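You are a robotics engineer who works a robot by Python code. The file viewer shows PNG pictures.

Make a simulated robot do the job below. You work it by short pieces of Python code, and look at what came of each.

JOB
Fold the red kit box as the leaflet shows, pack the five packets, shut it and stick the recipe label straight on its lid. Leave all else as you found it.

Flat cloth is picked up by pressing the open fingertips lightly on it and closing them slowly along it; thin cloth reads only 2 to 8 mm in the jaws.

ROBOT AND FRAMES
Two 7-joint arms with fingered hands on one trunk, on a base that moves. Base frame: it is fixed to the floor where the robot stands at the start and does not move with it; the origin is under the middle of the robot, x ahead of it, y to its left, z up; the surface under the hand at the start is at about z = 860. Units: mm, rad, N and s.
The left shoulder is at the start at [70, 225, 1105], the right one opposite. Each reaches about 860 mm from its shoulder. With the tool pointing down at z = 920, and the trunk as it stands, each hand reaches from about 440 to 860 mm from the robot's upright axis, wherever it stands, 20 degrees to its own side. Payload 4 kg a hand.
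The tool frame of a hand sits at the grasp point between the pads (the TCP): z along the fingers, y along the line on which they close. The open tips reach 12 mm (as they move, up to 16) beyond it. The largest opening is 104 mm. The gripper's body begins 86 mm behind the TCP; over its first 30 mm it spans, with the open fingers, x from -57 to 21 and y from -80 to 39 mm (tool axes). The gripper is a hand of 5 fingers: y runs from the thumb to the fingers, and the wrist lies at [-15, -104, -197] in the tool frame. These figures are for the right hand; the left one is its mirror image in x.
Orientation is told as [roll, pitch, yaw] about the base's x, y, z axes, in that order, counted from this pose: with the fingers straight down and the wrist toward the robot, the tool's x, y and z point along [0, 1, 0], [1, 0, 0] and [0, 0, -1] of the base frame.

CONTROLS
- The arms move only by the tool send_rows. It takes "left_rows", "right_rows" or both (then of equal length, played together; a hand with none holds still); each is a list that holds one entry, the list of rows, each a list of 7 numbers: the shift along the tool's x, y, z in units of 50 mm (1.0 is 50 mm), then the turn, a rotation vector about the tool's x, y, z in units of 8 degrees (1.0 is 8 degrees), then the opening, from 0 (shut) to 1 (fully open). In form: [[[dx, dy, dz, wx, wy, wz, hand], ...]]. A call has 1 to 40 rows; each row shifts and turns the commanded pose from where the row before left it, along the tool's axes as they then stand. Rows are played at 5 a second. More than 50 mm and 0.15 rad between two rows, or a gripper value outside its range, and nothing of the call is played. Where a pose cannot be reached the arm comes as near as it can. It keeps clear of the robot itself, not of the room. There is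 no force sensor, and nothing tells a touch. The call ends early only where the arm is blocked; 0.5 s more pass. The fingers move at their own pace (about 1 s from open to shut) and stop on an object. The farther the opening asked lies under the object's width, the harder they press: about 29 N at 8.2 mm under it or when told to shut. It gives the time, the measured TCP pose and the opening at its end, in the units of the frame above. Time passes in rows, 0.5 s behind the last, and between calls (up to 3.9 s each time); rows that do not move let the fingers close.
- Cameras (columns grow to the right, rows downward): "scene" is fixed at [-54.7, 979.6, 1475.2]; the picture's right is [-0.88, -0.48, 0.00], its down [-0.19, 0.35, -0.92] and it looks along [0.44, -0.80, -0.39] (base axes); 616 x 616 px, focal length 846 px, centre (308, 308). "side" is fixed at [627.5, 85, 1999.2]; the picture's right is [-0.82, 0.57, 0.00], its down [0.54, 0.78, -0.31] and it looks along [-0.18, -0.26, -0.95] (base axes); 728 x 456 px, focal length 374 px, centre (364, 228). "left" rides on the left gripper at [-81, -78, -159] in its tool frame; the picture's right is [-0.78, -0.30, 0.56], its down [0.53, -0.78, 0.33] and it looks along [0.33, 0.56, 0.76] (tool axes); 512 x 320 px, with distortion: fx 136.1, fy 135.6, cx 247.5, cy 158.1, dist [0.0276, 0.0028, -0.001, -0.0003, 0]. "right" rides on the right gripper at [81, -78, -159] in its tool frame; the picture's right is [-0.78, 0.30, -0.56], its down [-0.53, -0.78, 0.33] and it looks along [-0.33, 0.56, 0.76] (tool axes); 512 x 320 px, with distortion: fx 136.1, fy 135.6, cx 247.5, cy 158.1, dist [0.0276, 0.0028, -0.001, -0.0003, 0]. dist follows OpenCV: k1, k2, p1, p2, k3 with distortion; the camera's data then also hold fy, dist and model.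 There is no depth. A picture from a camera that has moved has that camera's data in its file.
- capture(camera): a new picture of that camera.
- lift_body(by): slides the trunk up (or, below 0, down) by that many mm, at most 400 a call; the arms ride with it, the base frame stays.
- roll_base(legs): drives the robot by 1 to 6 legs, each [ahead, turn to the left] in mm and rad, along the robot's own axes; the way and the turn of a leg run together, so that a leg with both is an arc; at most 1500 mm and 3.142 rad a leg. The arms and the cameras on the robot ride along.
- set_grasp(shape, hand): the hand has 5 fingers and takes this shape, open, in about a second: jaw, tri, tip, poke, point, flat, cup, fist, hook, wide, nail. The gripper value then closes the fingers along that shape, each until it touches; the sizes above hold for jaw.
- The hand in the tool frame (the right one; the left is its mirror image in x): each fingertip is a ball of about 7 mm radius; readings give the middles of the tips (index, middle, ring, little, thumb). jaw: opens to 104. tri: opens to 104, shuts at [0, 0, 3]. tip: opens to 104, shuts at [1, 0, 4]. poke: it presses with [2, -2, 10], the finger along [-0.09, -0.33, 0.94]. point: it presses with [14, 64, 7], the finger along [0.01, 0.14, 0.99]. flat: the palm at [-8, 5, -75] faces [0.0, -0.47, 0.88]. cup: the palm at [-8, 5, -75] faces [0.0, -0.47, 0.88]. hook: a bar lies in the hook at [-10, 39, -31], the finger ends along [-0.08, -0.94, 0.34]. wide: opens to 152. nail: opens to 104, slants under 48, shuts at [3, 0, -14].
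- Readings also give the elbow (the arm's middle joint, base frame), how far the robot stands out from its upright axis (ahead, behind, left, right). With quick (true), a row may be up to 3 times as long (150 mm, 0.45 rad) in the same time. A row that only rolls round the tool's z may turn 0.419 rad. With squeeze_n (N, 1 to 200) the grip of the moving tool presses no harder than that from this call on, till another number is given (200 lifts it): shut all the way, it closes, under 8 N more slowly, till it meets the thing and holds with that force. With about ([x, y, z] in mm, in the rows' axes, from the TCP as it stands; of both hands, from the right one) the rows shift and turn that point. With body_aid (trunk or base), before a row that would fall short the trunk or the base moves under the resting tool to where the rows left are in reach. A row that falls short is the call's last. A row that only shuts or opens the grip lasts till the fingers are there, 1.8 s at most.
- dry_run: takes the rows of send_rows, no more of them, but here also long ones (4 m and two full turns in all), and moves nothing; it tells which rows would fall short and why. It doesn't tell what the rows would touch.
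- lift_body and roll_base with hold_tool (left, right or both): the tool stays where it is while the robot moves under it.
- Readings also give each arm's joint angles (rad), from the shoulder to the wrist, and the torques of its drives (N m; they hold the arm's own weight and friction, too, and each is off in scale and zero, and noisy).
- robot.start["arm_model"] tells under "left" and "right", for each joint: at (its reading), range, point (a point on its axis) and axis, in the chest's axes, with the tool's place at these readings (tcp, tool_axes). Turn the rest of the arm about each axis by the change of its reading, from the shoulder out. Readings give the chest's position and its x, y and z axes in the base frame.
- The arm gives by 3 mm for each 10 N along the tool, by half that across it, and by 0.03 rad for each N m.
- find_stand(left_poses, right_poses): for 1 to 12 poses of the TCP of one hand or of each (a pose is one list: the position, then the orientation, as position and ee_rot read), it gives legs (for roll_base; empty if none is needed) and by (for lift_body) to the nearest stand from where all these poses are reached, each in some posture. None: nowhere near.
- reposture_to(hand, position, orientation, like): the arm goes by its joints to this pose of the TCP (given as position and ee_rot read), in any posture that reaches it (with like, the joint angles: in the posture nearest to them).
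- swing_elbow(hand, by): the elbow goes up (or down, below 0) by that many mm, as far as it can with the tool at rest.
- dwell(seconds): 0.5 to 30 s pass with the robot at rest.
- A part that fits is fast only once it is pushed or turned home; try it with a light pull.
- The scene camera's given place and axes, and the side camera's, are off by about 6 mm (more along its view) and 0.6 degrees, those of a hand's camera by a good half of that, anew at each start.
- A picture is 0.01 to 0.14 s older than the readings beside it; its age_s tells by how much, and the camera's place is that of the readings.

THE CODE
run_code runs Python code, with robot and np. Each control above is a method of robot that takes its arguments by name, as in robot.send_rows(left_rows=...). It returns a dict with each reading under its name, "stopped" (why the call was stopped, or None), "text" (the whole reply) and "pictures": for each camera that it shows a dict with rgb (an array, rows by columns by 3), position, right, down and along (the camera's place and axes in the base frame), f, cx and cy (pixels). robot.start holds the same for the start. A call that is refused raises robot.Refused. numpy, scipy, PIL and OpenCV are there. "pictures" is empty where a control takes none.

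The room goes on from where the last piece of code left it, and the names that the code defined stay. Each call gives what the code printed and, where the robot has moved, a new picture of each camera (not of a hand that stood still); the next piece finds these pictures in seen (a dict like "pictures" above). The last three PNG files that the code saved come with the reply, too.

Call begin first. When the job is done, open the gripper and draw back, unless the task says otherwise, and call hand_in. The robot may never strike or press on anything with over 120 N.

Request:
begin()

```text
The code runs in /workdir/runs/start0.
t: 0.0
left_position: [583.9, -14.1, 1157.0]
left_ee_rot: [0.0, -0.001, 0.0]
left_gripper_width: 103.3
left_shape: jaw
left_fingertips: [[-6.4, 58.0, 3.1], [10.3, 58.2, 4.2], [28.7, 59.8, 0.5], [43.3, 57.1, -18.9], [-0.1, -58.8, 2.6]]
left_joint angles: [1.648, 0.014, -0.817, 1.328, 0.754, -2.011, 0.892]
left_joint torques: [13.94, -0.67, 5.5, 1.82, -0.58, 0.52, -0.06]
left_elbow: [399.0, 214.0, 1143.2]
right_position: [321.6, -489.2, 1025.3]
right_ee_rot: [-0.001, 0.0, 0.0]
right_gripper_width: 103.6
right_shape: jaw
right_fingertips: [[5.2, 58.3, 3.4], [-10.9, 58.9, 4.1], [-27.5, 58.6, -0.3], [-43.7, 57.3, -18.2], [-0.7, -59.3, 2.0]]
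right_joint angles: [-0.311, 1.089, 1.203, 2.161, 1.443, -1.876, 0.141]
right_joint torques: [2.64, 15.01, 4.97, 0.23, -0.08, 0.72, -0.04]
right_elbow: [33.7, -524.9, 974.0]
trunk travel left (down, up): [-600.0, 340.0]
robot x, y, heading: [-0.2, 1.5, 0.001]
stands out: [660.0, 270.0, 308.0, 591.0]
chest position: [-0.6, 0.5, 1105.1]
chest axes: [[1.0, 0.0, -0.0002], [0.0, 1.0, 0.0002], [0.0002, -0.0002, 1.0]]
at 0 s; pictures: scene, right, left, side
```

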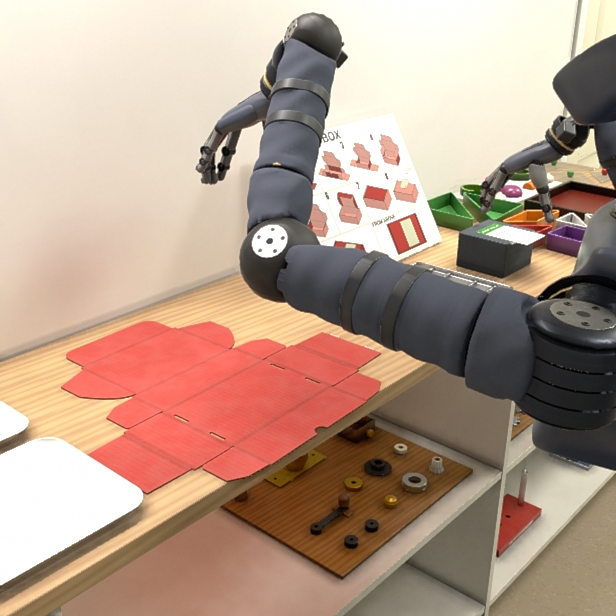

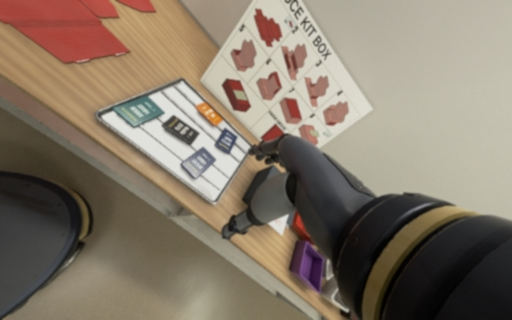

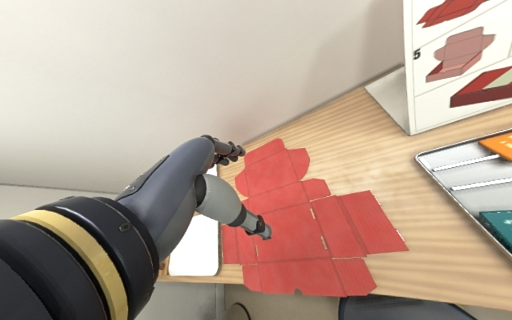

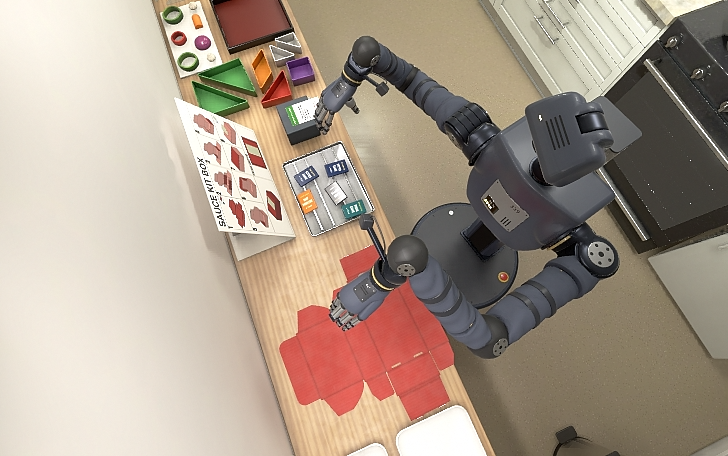

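```python
import numpy as np, cv2, json
from PIL import Image
S=robot.start
print(S.keys())
for k,v in S['pictures'].items():
    print(k,{a:(b if a!='rgb' else b.shape) for a,b in v.items()})
print(json.dumps(S['arm_model'],default=str))
def save(img,name,box=None,scale=3):
    im=Image.fromarray(img)
    if box: im=im.crop(box)
    im=im.resize((int(im.width*scale),int(im.height*scale)),Image.LANCZOS)
    im.save(name)
save(S['pictures']['scene']['rgb'],'a.png',(290,100,460,270),6)
save(S['pictures']['right']['rgb'],'b.png',(190,0,390,170),6)
save(S['pictures']['side']['rgb'],'c.png',(160,60,500,456),3)
```

```text
dict_keys(['stopped', 'text', 't', 'left_position', 'left_ee_rot', 'left_gripper_width', 'left_shape', 'left_fingertips', 'left_joint angles', 'left_joint torques', 'left_elbow', 'right_position', 'right_ee_rot', 'right_gripper_width', 'right_shape', 'right_fingertips', 'right_joint angles', 'right_joint torques', 'right_elbow', 'trunk travel left (down, up)', 'robot x, y, heading', 'stands out', 'chest position', 'chest axes', 'pictures', 'arm_model'])
scene {'position': array([ -54.7,  979.6, 1475.2]), 'right': array([-0.8756, -0.483 ,  0.    ]), 'down': array([-0.1905,  0.3454, -0.9189]), 'along': array([ 0.4438, -0.8046, -0.3944]), 'f': 846.2, 'cx': 308.0, 'cy': 308.0, 'age_s': 0.1, 'rgb': (616, 616, 3)}
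right {'position': array([ 244.1, -409.4, 1185.7]), 'right': array([ 0.2964, -0.7769,  0.5556]), 'down': array([-0.777 , -0.5344, -0.3326]), 'along': array([ 0.5553, -0.3331, -0.762 ]), 'f': 136.1, 'cx': 247.5, 'cy': 158.1, 'fy': 135.6, 'dist': array([ 0.0276,  0.0028, -0.001 , -0.0003,  0.    ]), 'model': 'radial', 'age_s': 0.015, 'rgb': (320, 512, 3)}
left {'position': array([ 503.7,  -95.7, 1315.1]), 'right': array([-0.2955, -0.7758, -0.5576]), 'down': array([-0.7775,  0.5344, -0.3315]), 'along': array([ 0.5552,  0.3356, -0.761 ]), 'f': 136.1, 'cx': 247.5, 'cy': 158.1, 'fy': 135.6, 'dist': array([ 0.0276,  0.0028, -0.001 , -0.0003,  0.    ]), 'model': 'radial', 'age_s': 0.015, 'rgb': (320, 512, 3)}
side {'position': array([ 627.5,   85. , 1999.2]), 'right': array([-0.8235,  0.5673,  0.    ]), 'down': array([ 0.5389,  0.7822, -0.3126]), 'along': array([-0.1774, -0.2574, -0.9499]), 'f': 374.0, 'cx': 364.0, 'cy': 228.0, 'age_s': 0.105, 'rgb': (456, 728, 3)}
{"left": {"at": [1.64829, 0.01449, -0.81716, 1.3282, 0.75451, -2.0101, 0.89186], "range": [[-1.15192, 2.96706], [-0.40143, 2.56563], [-2.56563, 2.56563], [0.03491, 2.51327], [-2.86234, 2.86234], [-2.00713, 2.00713], [-3.00197, 3.00197]], "point": [[69.8, 155.2, 0.0], [69.8, 225.2, 0.0], [168.5, 226.7, 7.7], [398.0, 215.4, 39.3], [437.2, 149.3, 105.2], [478.9, 0.9, 248.9], [512.0, 0.9, 205.0]], "axis": [[0.0, -1.0, 0.0002], [-0.0776, 0.0002, 0.997], [-0.9969, -0.0144, -0.0776], [0.0664, -0.6844, -0.7261], [-0.198, 0.7042, -0.6819], [-0.6215, -0.6282, -0.4682], [-0.6018, 0.0002, 0.7986]], "slides": [false, false, false, false, false, false, false], "tcp": [583.4, -14.1, 51.7], "tool_axes": [[-0.0001, 1.0, -0.0003], [1.0, 0.0001, 0.0], [0.0, -0.0003, -1.0]]}, "right": {"at": [-0.31015, 1.08943, 1.20183, 2.16002, 1.44409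, -1.87553, 0.1405], "range": [[-1.15192, 2.96706], [-0.40143, 2.56563], [-2.56563, 2.56563], [0.03491, 2.51327], [-2.86234, 2.86234], [-2.00713, 2.00713], [-3.00197, 3.00197]], "point": [[69.8, -154.8, 0.1], [69.8, -224.8, 0.1], [55.9, -312.5, -43.5], [35.1, -525.9, -131.8], [96.3, -532.2, -51.4], [217.3, -504.0, 118.9], [250.4, -504.0, 75.0]], "axis": [[0.0, -1.0, 0.0002], [-0.9523, 0.0001, 0.3051], [-0.1412, -0.8865, -0.4407], [-0.7907, -0.1668, 0.589], [0.5737, 0.1337, 0.8081], [0.1119, -0.9901, 0.0844], [0.6019, 0.0, -0.7986]], "slides": [false, false, false, false, false, false, false], "tcp": [321.7, -489.0, -78.3], "tool_axes": [[-0.0001, 1.0, -0.0001], [1.0, 0.0001, 0.0001], [0.0001, -0.0001, -1.0]]}}
at 0 s; pictures: a.png, b.png, c.png
```

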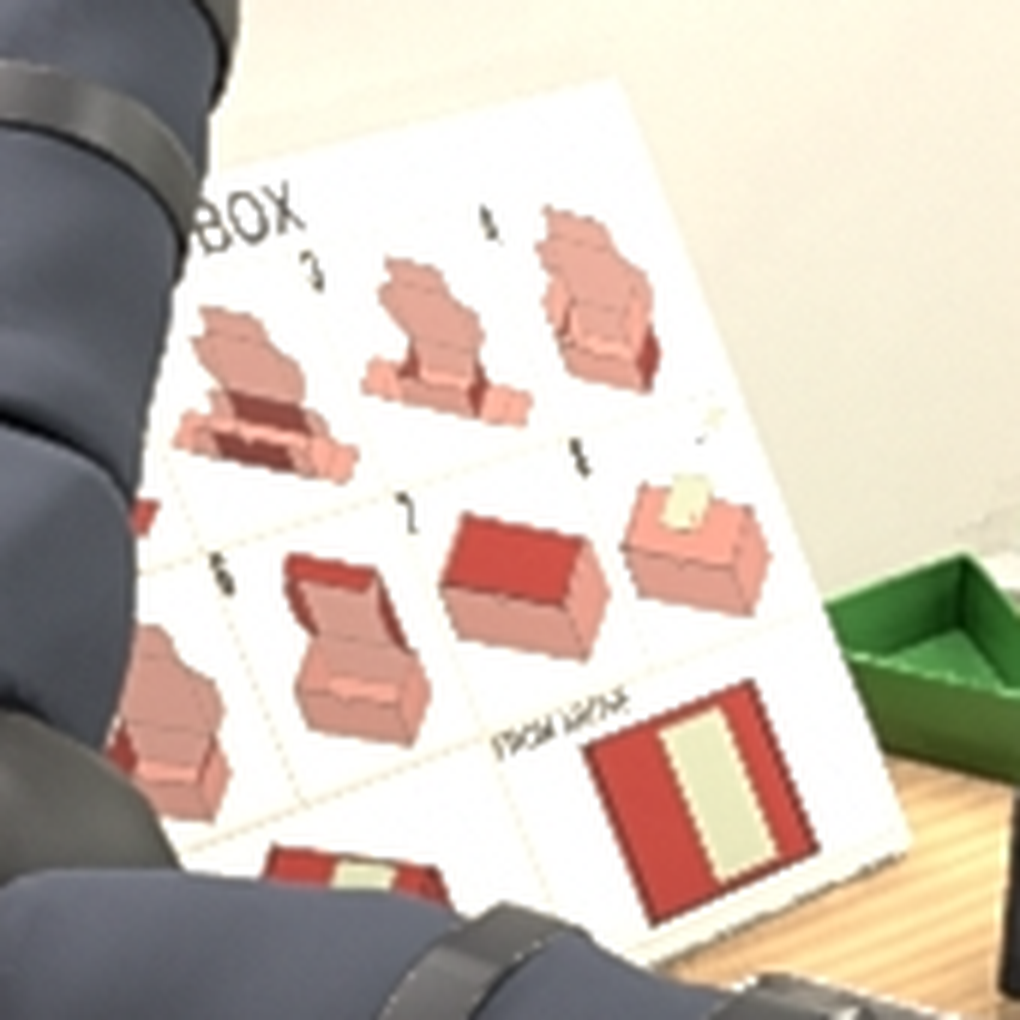

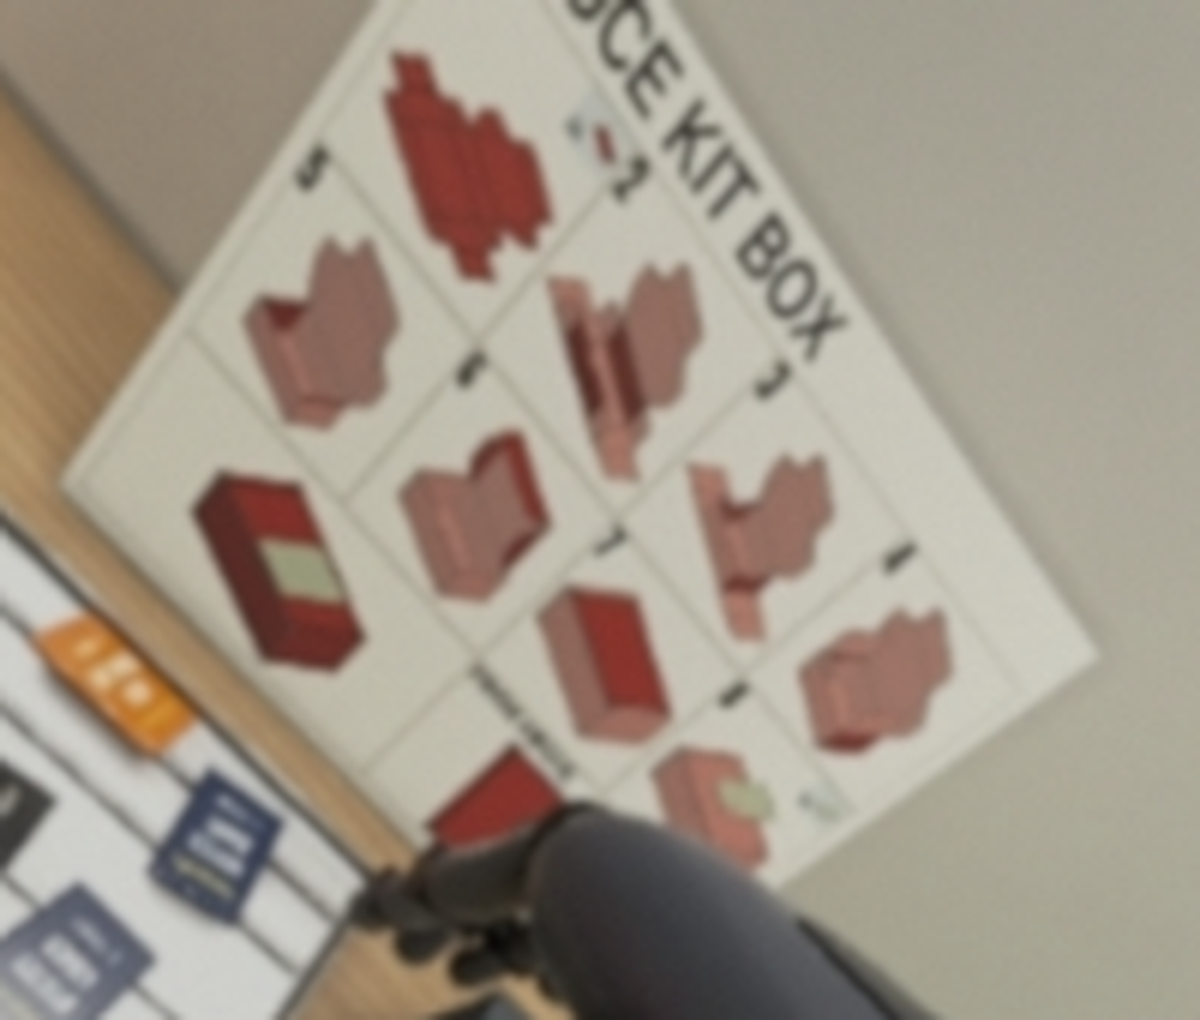

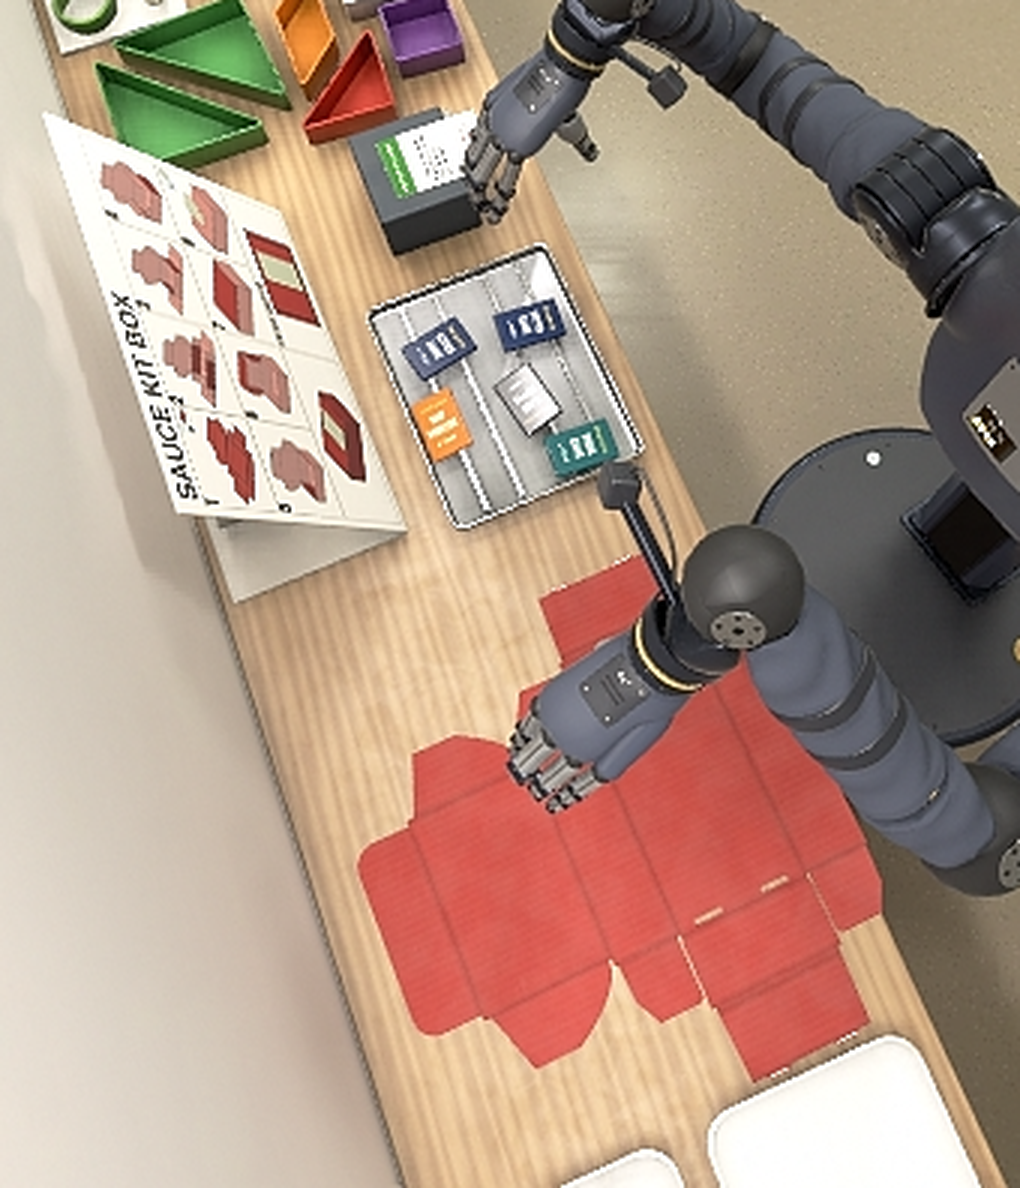

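```python
lib = r'''
import numpy as np, cv2, json
from PIL import Image, ImageDraw
from scipy.spatial.transform import Rotation as Rot, Slerp
R0=np.array([[0,1,0],[1,0,0],[0,0,-1.]]).T
def rpy2R(e): return Rot.from_euler('xyz',e).as_matrix()@R0
def R2rpy(R): return Rot.from_matrix(R@R0.T).as_euler('xyz')
def camM(c): return np.array([c['right'],c['down'],c['along']],float)
def proj(c,P):
    P=np.asarray(P,float); sh=P.shape; P=P.reshape(-1,3)
    q=(P-c['position'])@camM(c).T
    x=q[:,0]/q[:,2]; y=q[:,1]/q[:,2]
    if 'dist' in c and c['dist'] is not None:
        k1,k2,p1,p2,k3=c['dist']; r2=x*x+y*y; d=1+k1*r2+k2*r2**2+k3*r2**3
        x,y=x*d+2*p1*x*y+p2*(r2+2*x*x), y*d+p1*(r2+2*y*y)+2*p2*x*y
    u=c['f']*x+c['cx']; v=c.get('fy',c['f'])*y+c['cy']
    u[q[:,2]<1]=-9999
    return np.stack([u,v],-1).reshape(sh[:-1]+(2,))
def ray(c,uv):
    x=(uv[0]-c['cx'])/c['f']; y=(uv[1]-c['cy'])/c.get('fy',c['f'])
    if 'dist' in c and c['dist'] is not None:
        k1,k2,p1,p2,k3=c['dist']; x0,y0=x,y
        for i in range(30):
            r2=x*x+y*y; d=1+k1*r2+k2*r2**2+k3*r2**3
            x=(x0-(2*p1*x*y+p2*(r2+2*x*x)))/d; y=(y0-(p1*(r2+2*y*y)+2*p2*x*y))/d
    d=np.array([x,y,1.])@camM(c); return d/np.linalg.norm(d)
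def onz(c,uv,z):
    d=ray(c,uv); p=np.array(c['position'],float); return p+d*(z-p[2])/d[2]
def tri(obs):
    A=np.zeros((3,3)); b=np.zeros(3)
    for c,uv in obs:
        d=ray(c,uv); M=np.eye(3)-np.outer(d,d); A+=M; b+=M@c['position']
    P=np.linalg.solve(A,b)
    return P,[float(np.linalg.norm(np.cross(P-c['position'],ray(c,uv)))) for c,uv in obs]
def save(img,name,box=None,scale=3):
    im=Image.fromarray(img)
    if box: im=im.crop(box)
    im=im.resize((int(im.width*scale),int(im.height*scale)),Image.BICUBIC)
    im.save(name)
def ortho(c,xr,yr,z,s=1.5,name=None,grid=50):
    # picture: up = +x, left = +y
    xs=np.arange(xr[1],xr[0],-1/s); ys=np.arange(yr[1],yr[0],-1/s)
    Y,X=np.meshgrid(ys,xs); P=np.stack([X,Y,np.full_like(X,z)],-1)
    uv=proj(c,P).astype(np.float32)
    im=cv2.remap(np.ascontiguousarray(c['rgb']),uv[...,0],uv[...,1],cv2.INTER_CUBIC)
    if grid:
        ov=im.copy()
        for x in range(int(np.ceil(xr[0]/grid))*grid,int(xr[1])+1,grid):
            r=int(round((xr[1]-x)*s)); cv2.line(ov,(0,r),(im.shape[1],r),(0,0,255),1)
        for y in range(int(np.ceil(yr[0]/grid))*grid,int(yr[1])+1,grid):
            r=int(round((yr[1]-y)*s)); cv2.line(ov,(r,0),(r,im.shape[0]),(0,0,255),1)
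        im=cv2.addWeighted(im,.75,ov,.25,0)
        for x in range(int(np.ceil(xr[0]/grid))*grid,int(xr[1])+1,grid):
            cv2.putText(im,str(x),(2,int((xr[1]-x)*s)-2),0,.4,(0,0,200),1)
        for y in range(int(np.ceil(yr[0]/grid))*grid,int(yr[1])+1,grid):
            cv2.putText(im,str(y),(int((yr[1]-y)*s)+2,12),0,.4,(0,0,200),1)
    if name: Image.fromarray(im).save(name)
    return im
'''
open('lib.py','w').write(lib); exec(lib)
P0=S['pictures']
ortho(P0['side'],(200,800),(-600,650),860,1.2,'a.png')
ortho(P0['scene'],(200,800),(-300,650),860,1.5,'b.png')
ortho(P0['left'],(200,800),(-400,600),860,1.5,'c.png')
```

```text
at 0 s; pictures: a.png, b.png, c.png
```

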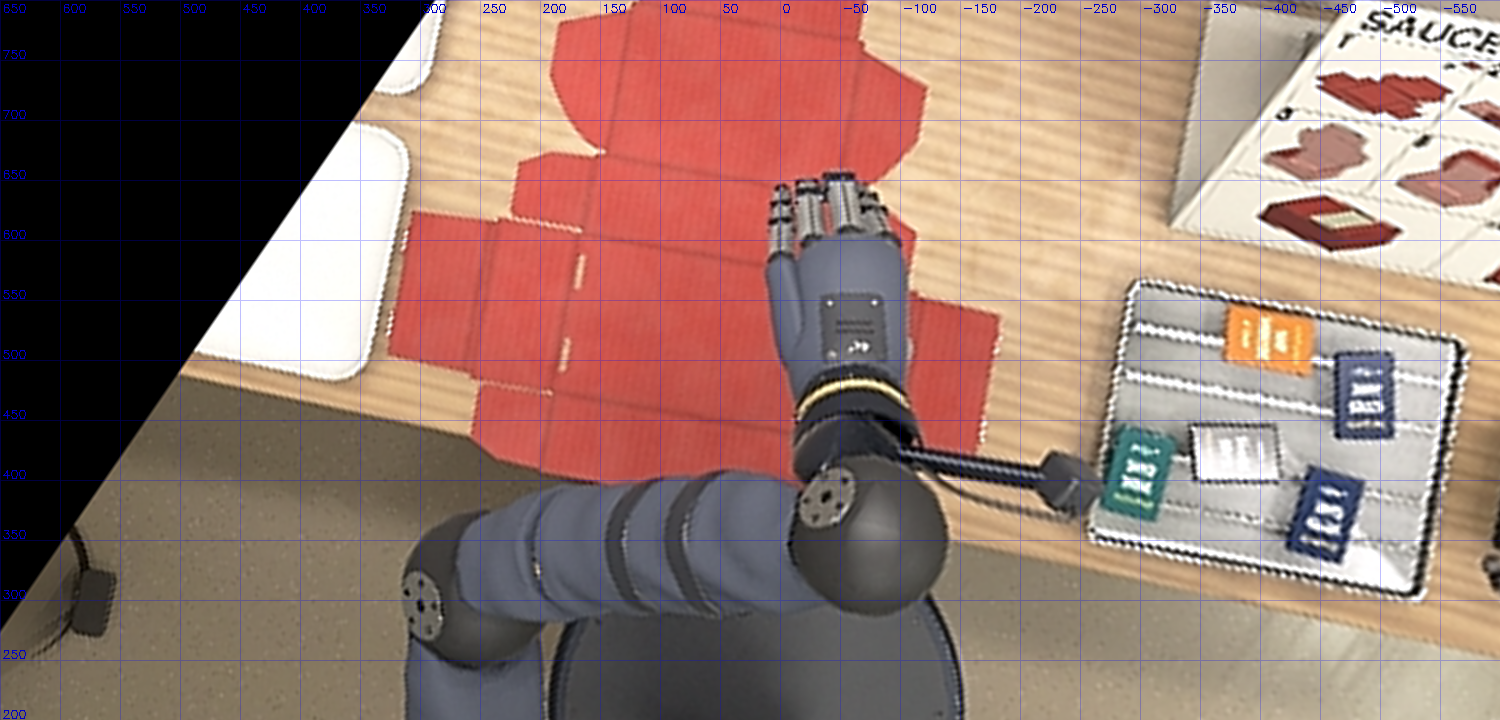

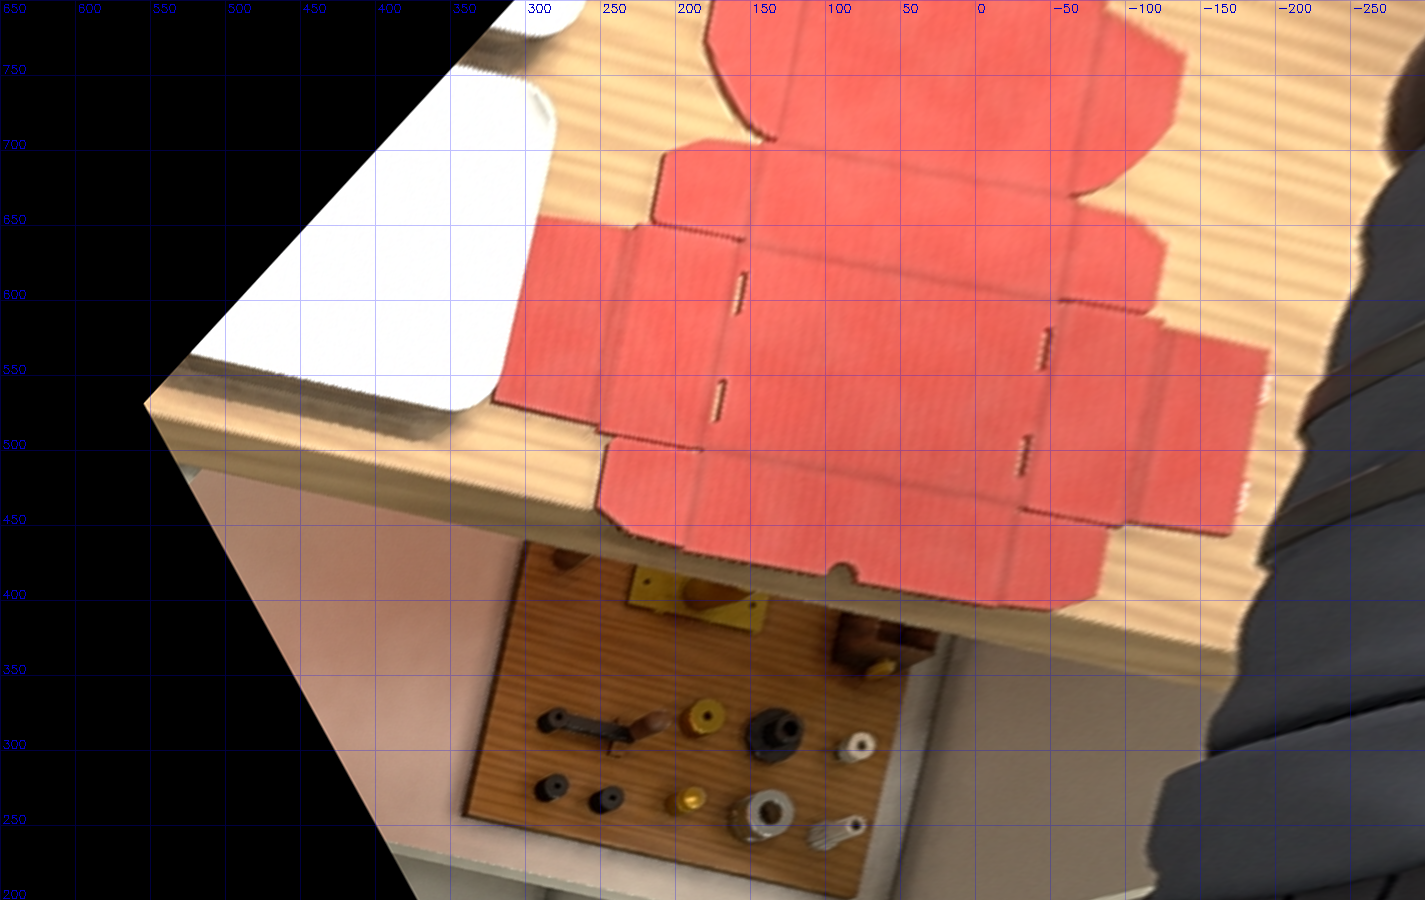

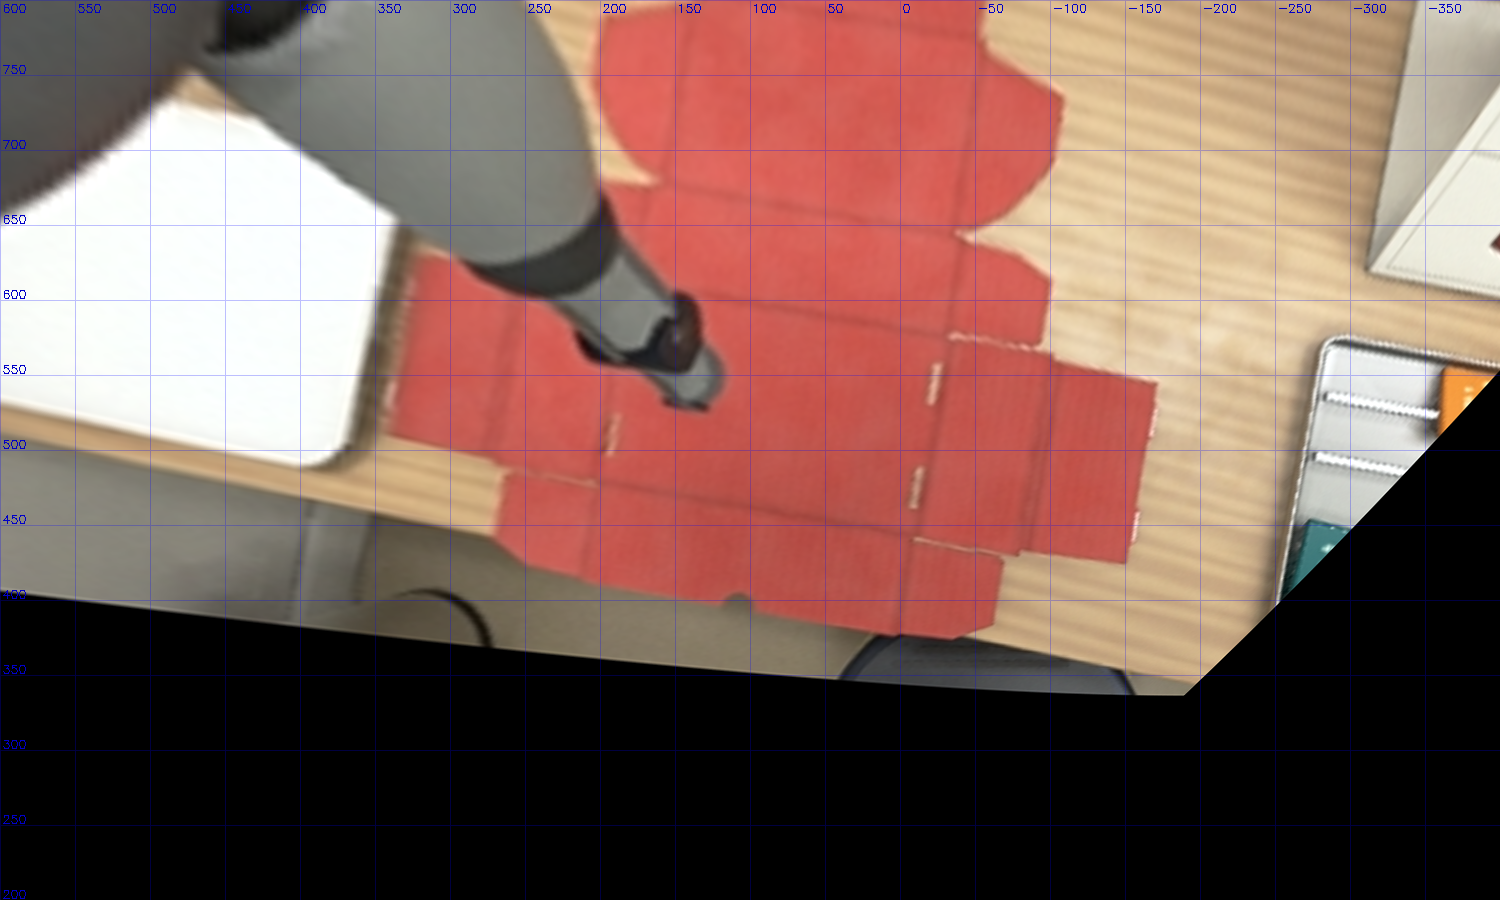

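```python
lib2 = r'''
ST={}      # last readings
CMD={}     # commanded pose per hand
GR={'left':1.0,'right':1.0}
LOG=[]
def upd(r,sync=False):
    for k,v in r.items():
        if k not in('pictures','text'): ST[k]=v
    if sync:
        for h in (('left','right') if sync is True else (sync,)): CMD[h]=meas(h)
    if r.get('stopped'): print('STOPPED:',r['stopped'])
    return r
def meas(h): return np.array(ST[h+'_position'],float), rpy2R(ST[h+'_ee_rot'])
def interp(p0,Ra,p1,Rb,step=25,ast=0.12,n=None):
    ang=np.linalg.norm(Rot.from_matrix(Ra.T@Rb).as_rotvec())
    if n is None: n=max(1,int(np.ceil(max(np.linalg.norm(np.array(p1)-p0)/step,ang/ast)-1e-6)))
    w=Rot.from_matrix(Ra.T@Rb).as_rotvec()
    return [(p0+(np.array(p1,float)-p0)*k/n, Ra@Rot.from_rotvec(w*k/n).as_matrix()) for k in range(1,n+1)]
def torows(start,poses,g):
    p,R=start; rows=[]
    for i,ps in enumerate(poses):
        q,Q=ps[0],ps[1]
        gg=ps[2] if len(ps)>2 and ps[2] is not None else g
        g=gg
        d=R.T@(q-p)/50; w=Rot.from_matrix(R.T@Q).as_rotvec()/np.radians(8)
        rows.append([float(a) for a in d]+[float(a) for a in w]+[float(gg)]); p,R=q,Q
    return rows
def err(h):
    p,R=meas(h); q,Q=CMD[h]
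    return np.round(p-q,1), np.round(Rot.from_matrix(R@Q.T).as_rotvec(),3)
def play(left=None,right=None,quiet=False,**kw):
    P={'left':left,'right':right}; P={h:list(v) for h,v in P.items() if v}
    n=max(len(v) for v in P.values())
    for h in P: P[h]+= [P[h][-1]]*(n-len(P[h]))
    r=None
    for i in range(0,n,40):
        a={}
        for h in P:
            rows=torows(CMD[h],P[h][i:i+40],GR[h]); a[h+'_rows']=[rows]
        r=robot.send_rows(**a,**kw); upd(r)
        for h in P:
            CMD[h]=tuple(P[h][min(n,i+40)-1][:2]); GR[h]=a[h+'_rows'][0][-1][6]
        if r.get('stopped'):
            print(r['text'][:600]); 
            for h in P: print(h,'err at stop',err(h)); CMD[h]=meas(h)
            break
    if not quiet:
        for h in P: print(h,'at',np.round(ST[h+'_position'],1),'err',*err(h),'w',ST[h+'_gripper_width'])
    return r
def path(h,wps,step=25,ast=0.12,start=None):
    p,R=start if start is not None else CMD[h]; out=[]
    for w in wps:
        q=np.array(w[0],float) if w[0] is not None else p
        Q=w[1] if len(w)>1 and w[1] is not None else R
        g=w[2] if len(w)>2 else None
        st=w[3] if len(w)>3 else step
        out+=[(a,b,g) for a,b in interp(p,R,q,Q,st,ast)]; p,R=q,Q
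    return out
def go(h,*wps,step=25,ast=0.12,**kw):
    return play(**{h:path(h,wps,step,ast)},**kw)
def grip(h,g,n=1,**kw):
    p,R=CMD[h]; return play(**{h:[(p,R,g)]*n},**kw)
def dry(h,poses):
    r=robot.dry_run(**{h+'_rows':[torows(CMD[h],poses,GR[h])]}); return r['text']
def cap(c):
    r=robot.capture(camera=c); upd(r); return r['pictures'][c]
def show(h):
    print(h,ST[h+'_position'],ST[h+'_ee_rot'],'q',ST[h+'_joint angles'],'elbow',ST[h+'_elbow'])
D=np.radians
def RR(r,p,y): return rpy2R(D([r,p,y]))
'''
open('lib2.py','w').write(lib2); exec(lib2)
upd(S,True)
print(dry('left',path('left',[([480,330,1157],RR(0,0,0))],step=100)))
r=go('left',([480,330,1157],RR(0,0,0)),step=35)
print(r['text']); print(r['pictures'].keys())
```

```text
every row is in reach
left fingertips at the last pose, as now bent (base frame): [[537.0, 324.0, 1153.0], [538.0, 341.0, 1152.0], [539.0, 358.0, 1156.0], [537.0, 373.0, 1175.0], [420.0, 330.0, 1155.0]]
left at [ 478.4  332.5 1156.3] err [-1.6  2.5 -0.7] [ 0.    -0.001  0.   ] w 103.6
t: 3.4
left_position: [478.4, 332.5, 1156.3]
left_ee_rot: [0.0, -0.001, 0.0]
left_gripper_width: 103.6
left_shape: jaw
left_fingertips: [[-6.4, 58.0, 3.1], [10.3, 58.2, 4.2], [28.7, 59.8, 0.5], [43.3, 57.1, -18.9], [-0.1, -58.8, 2.6]]
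left_joint angles: [1.841, 1.162, -1.056, 1.874, 1.478, -1.773, 0.665]
left_joint torques: [7.99, -4.23, 7.19, -1.74, -0.34, 0.72, -0.03]
left_elbow: [209.4, 520.2, 1153.3]
right_position: [321.8, -489.4, 1025.0]
right_ee_rot: [-0.001, 0.0, 0.0]
right_gripper_width: 103.6
right_shape: jaw
right_fingertips: [[5.2, 58.3, 3.4], [-10.9, 58.9, 4.1], [-27.5, 58.6, -0.3], [-43.7, 57.3, -18.2], [-0.7, -59.3, 2.0]]
right_joint angles: [-0.311, 1.087, 1.201, 2.161, 1.442, -1.874, 0.14]
right_joint torques: [2.67, 14.63, 5.02, 0.16, -0.08, 0.67, -0.09]
right_elbow: [33.7, -524.9, 974.0]
left joints allow a turn about the tool's z of: [1.92, -2.094]
trunk travel left (down, up): [-600.0, 340.0]
robot x, y, heading: [-0.2, 1.5, 0.001]
stands out: [554.0, 270.0, 595.0, 591.0]
chest position: [0.9, -0.3, 1106.1]
chest axes: [[1.0, 0.0, -0.0002], [0.0, 1.0, 0.0002], [0.0002, -0.0002, 1.0]]
dict_keys([])
at 3 s; pictures: scene, left, side
```

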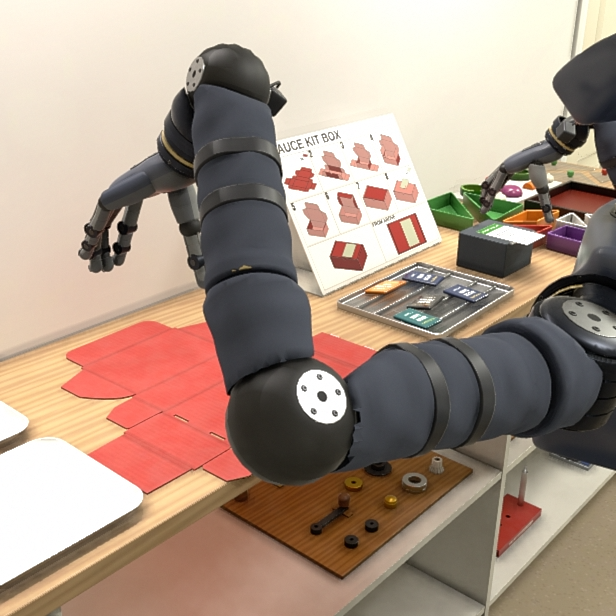

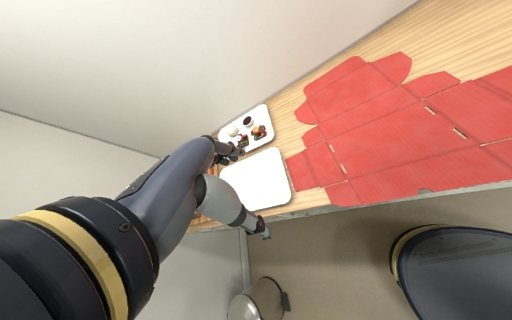

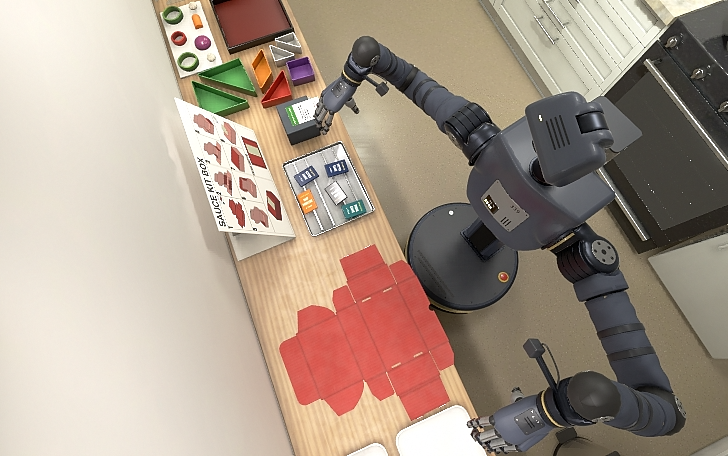

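```python
P1=seen
sc,sd=seen['scene'],seen['side']
for n,a,b in [('TR',(393,113),(175,98)),('BR',(441,241),(253,130)),('BL',(322,294),(295,237))]:
    print(n,*tri([(sc,a),(sd,b)]))
save(sc['rgb'],'a.png',(270,105,450,300),6)
ortho(sd,(350,900),(-250,400),860,2,'b.png')
```

```text
TR [ 682.56050537 -747.70893482 1138.29248744] [3.003655115984413, 3.0036551159843876]
BR [ 539.37205758 -724.48677947  876.34037485] [9.202595229898282, 9.202595229898307]
BL [ 619.21294507 -311.53994379  880.29837198] [7.643361371480212, 7.643361371480087]
at 3 s; pictures: a.png, b.png
```

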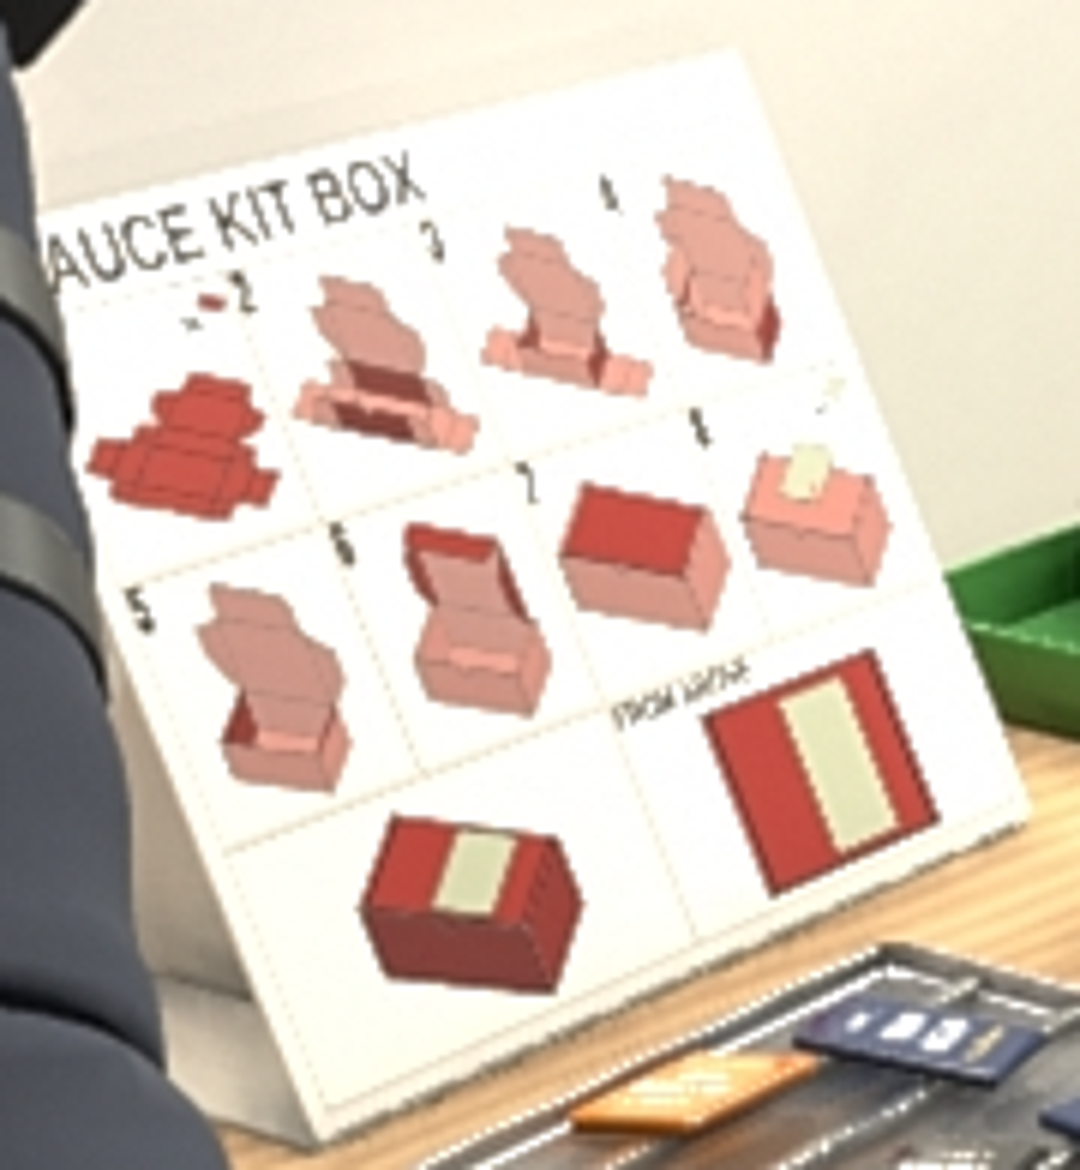

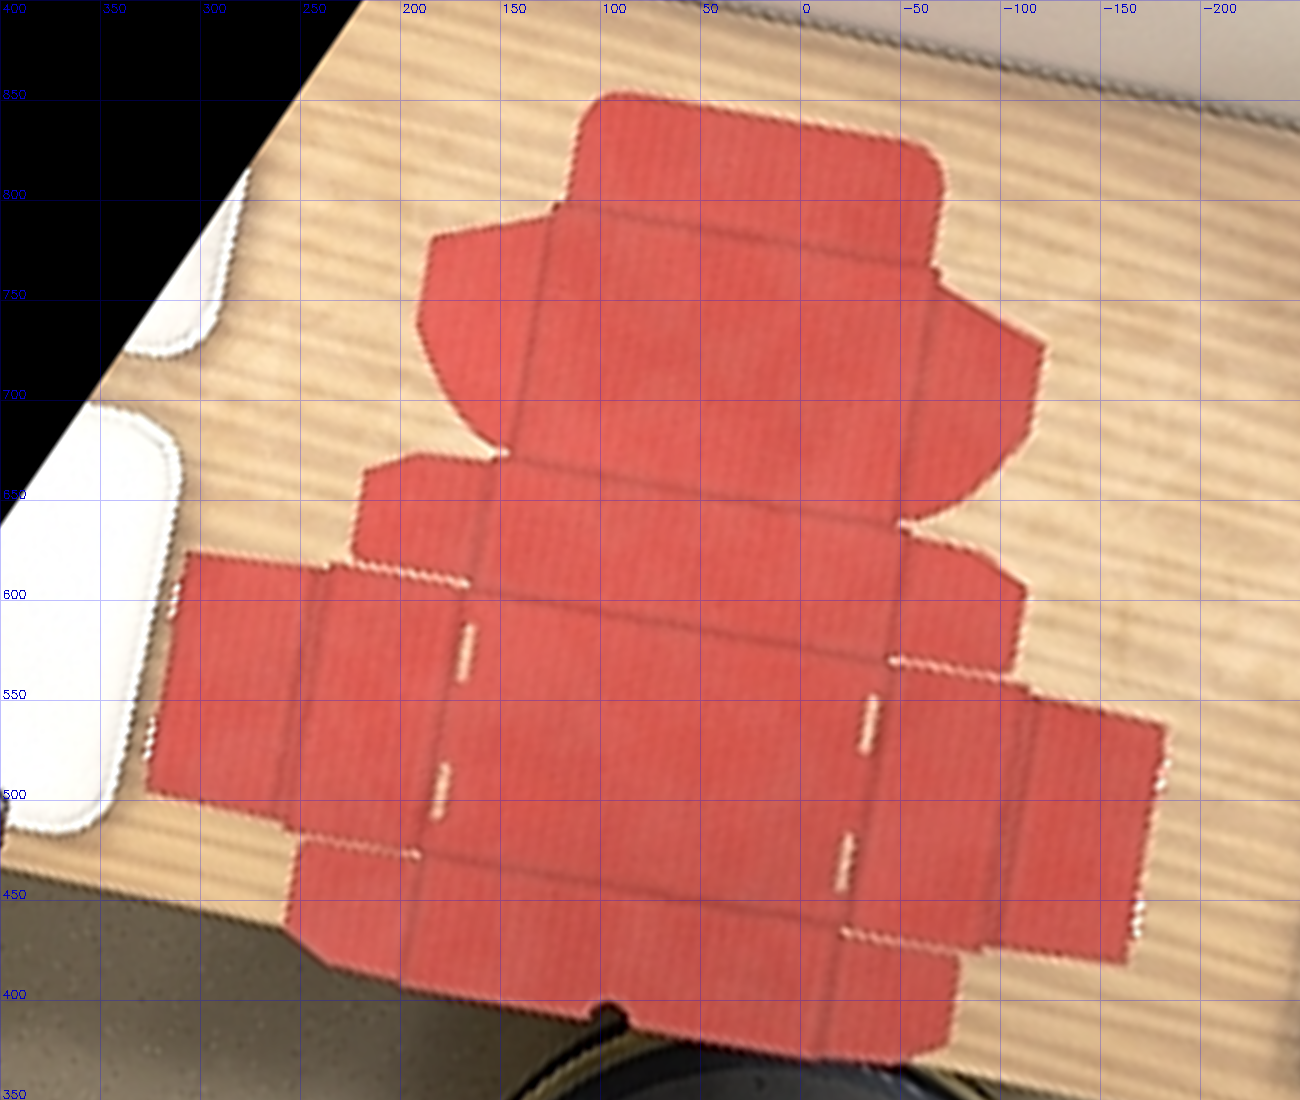

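```python
CT={}
for h in ('left','right'):
    c=S['pictures'][h]; p=np.array(S[h+'_position']); R=rpy2R(S[h+'_ee_rot'])
    CT[h]=(R.T@(c['position']-p), R.T@camM(c).T); print(h,CT[h])
def camat(h,p,R):
    c=dict(S['pictures'][h]); M=(R@CT[h][1]).T
    c.update(position=p+R@CT[h][0],right=M[0],down=M[1],along=M[2]); return c
LF=np.array([[619,-311,865],[539,-724,865],[682,-748,1138],[762,-335,1138.]])
for e,p in [((0,-20,-35),(500,-620,1060)),((0,-25,-20),(510,-600,1070)),((0,-30,-40),(520,-600,1050))]:
    R=RR(*e); c=camat('right',np.array(p,float),R)
    n=np.cross(LF[1]-LF[0],LF[3]-LF[0]); n/=np.linalg.norm(n)
    print(e,np.round(c['position']),np.round(c['along'],2),np.round(proj(c,LF)),'camdist',(c['position']-LF[0])@n,'tipdist',(p+R@[0,74,11]-LF[0])@n)
```

```text
left (array([ -81.6       ,  -80.04185993, -158.18012094]), array([[-0.7758    ,  0.5344    ,  0.3356    ],
       [-0.29605745, -0.77783111,  0.55443872],
       [ 0.55730422,  0.33072233,  0.76155482]]))
right (array([  79.63956013,  -77.5       , -160.47971979]), array([[-0.77745521, -0.53406713, -0.33233783],
       [ 0.2964    , -0.777     ,  0.5553    ],
       [-0.55482282,  0.33313423,  0.76233272]]))
(0, -20, -35) [ 441. -482. 1184.] [ 0.45 -0.72 -0.53] [[ -379.   199.]
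 [  223.   202.]
 [  275.    97.]
 [-2157. -2207.]] camdist 275.3877231734301 tipdist 90.62885280177065
(0, -25, -20) [ 408. -478. 1183.] [ 0.66 -0.59 -0.46] [[-69. 156.]
 [230. 224.]
 [288. 127.]
 [ 45. -92.]] camdist 304.3332669743459 tipdist 89.54695656502106
(0, -30, -40) [ 458. -444. 1150.] [ 0.45 -0.81 -0.38] [[-1663.   516.]
 [  226.   216.]
 [  269.   108.]
 [-3339. -3341.]] camdist 250.71181459701893 tipdist 83.20983156203316
at 3 s; pictures: none, as the robot has not moved
```

```python
for e,p in [((0,-20,10),(500,-660,1040)),((0,-10,15),(510,-650,1020)),((0,-10,20),(500,-640,1000))]:
    R=RR(*e); c=camat('right',np.array(p,float),R)
    print(e,np.round(c['position']),np.round(c['along'],2),np.round(proj(c,LF)).tolist(),'camdist',(c['position']-LF[0])@n,'tipdist',(p+R@[0,74,11]-LF[0])@n, proj(c,p+R@[0,60,0]))
ps=path('right',[([400,-560,1060],RR(0,-5,5)),([490,-650,1020],RR(0,-10,15))])
print(dry('right',ps))
r=play(right=ps)
def rect(c,O,ex,ey,w,h,s):
    X,Y=np.meshgrid(np.arange(0,w,1/s),np.arange(0,h,1/s)); P=O+X[...,None]*ex+Y[...,None]*ey
    uv=proj(c,P).astype(np.float32); return cv2.remap(np.ascontiguousarray(c['rgb']),uv[...,0],uv[...,1],cv2.INTER_CUBIC)
c=cap('right'); save(c['rgb'],'a.png',None,3)
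```

```text
(0, -20, 10) [ 360. -604. 1164.] [ 0.83 -0.19 -0.53] [[90.0, 93.0], [224.0, 224.0], [320.0, 132.0], [185.0, -18.0]] camdist 315.42202540172997 tipdist 73.20185627631562 [255.74243467 151.56743933]
(0, -10, 15) [ 389. -600. 1165.] [ 0.74 -0.15 -0.65] [[121.0, 76.0], [233.0, 218.0], [357.0, 134.0], [215.0, -57.0]] camdist 291.5971561433209 tipdist 51.82379181583448 [255.74243467 151.56743933]
(0, -10, 20) [ 375. -601. 1145.] [ 0.75 -0.08 -0.65] [[146.0, 75.0], [242.0, 219.0], [379.0, 138.0], [244.0, -43.0]] camdist 294.1371500082144 tipdist 55.54142821542081 [255.74243467 151.56743933]
every row is in reach
right fingertips at the last pose, as now bent (base frame): [[544.0, -629.0, 1028.0], [550.0, -645.0, 1027.0], [554.0, -662.0, 1031.0], [552.0, -678.0, 1049.0], [434.0, -665.0, 1009.0]]
right at [ 492.5 -650.9 1020.3] err [ 2.5 -0.9  0.3] [ 0.002  0.007 -0.005] w 103.7
at 6 s; pictures: scene, right, side, a.png
```

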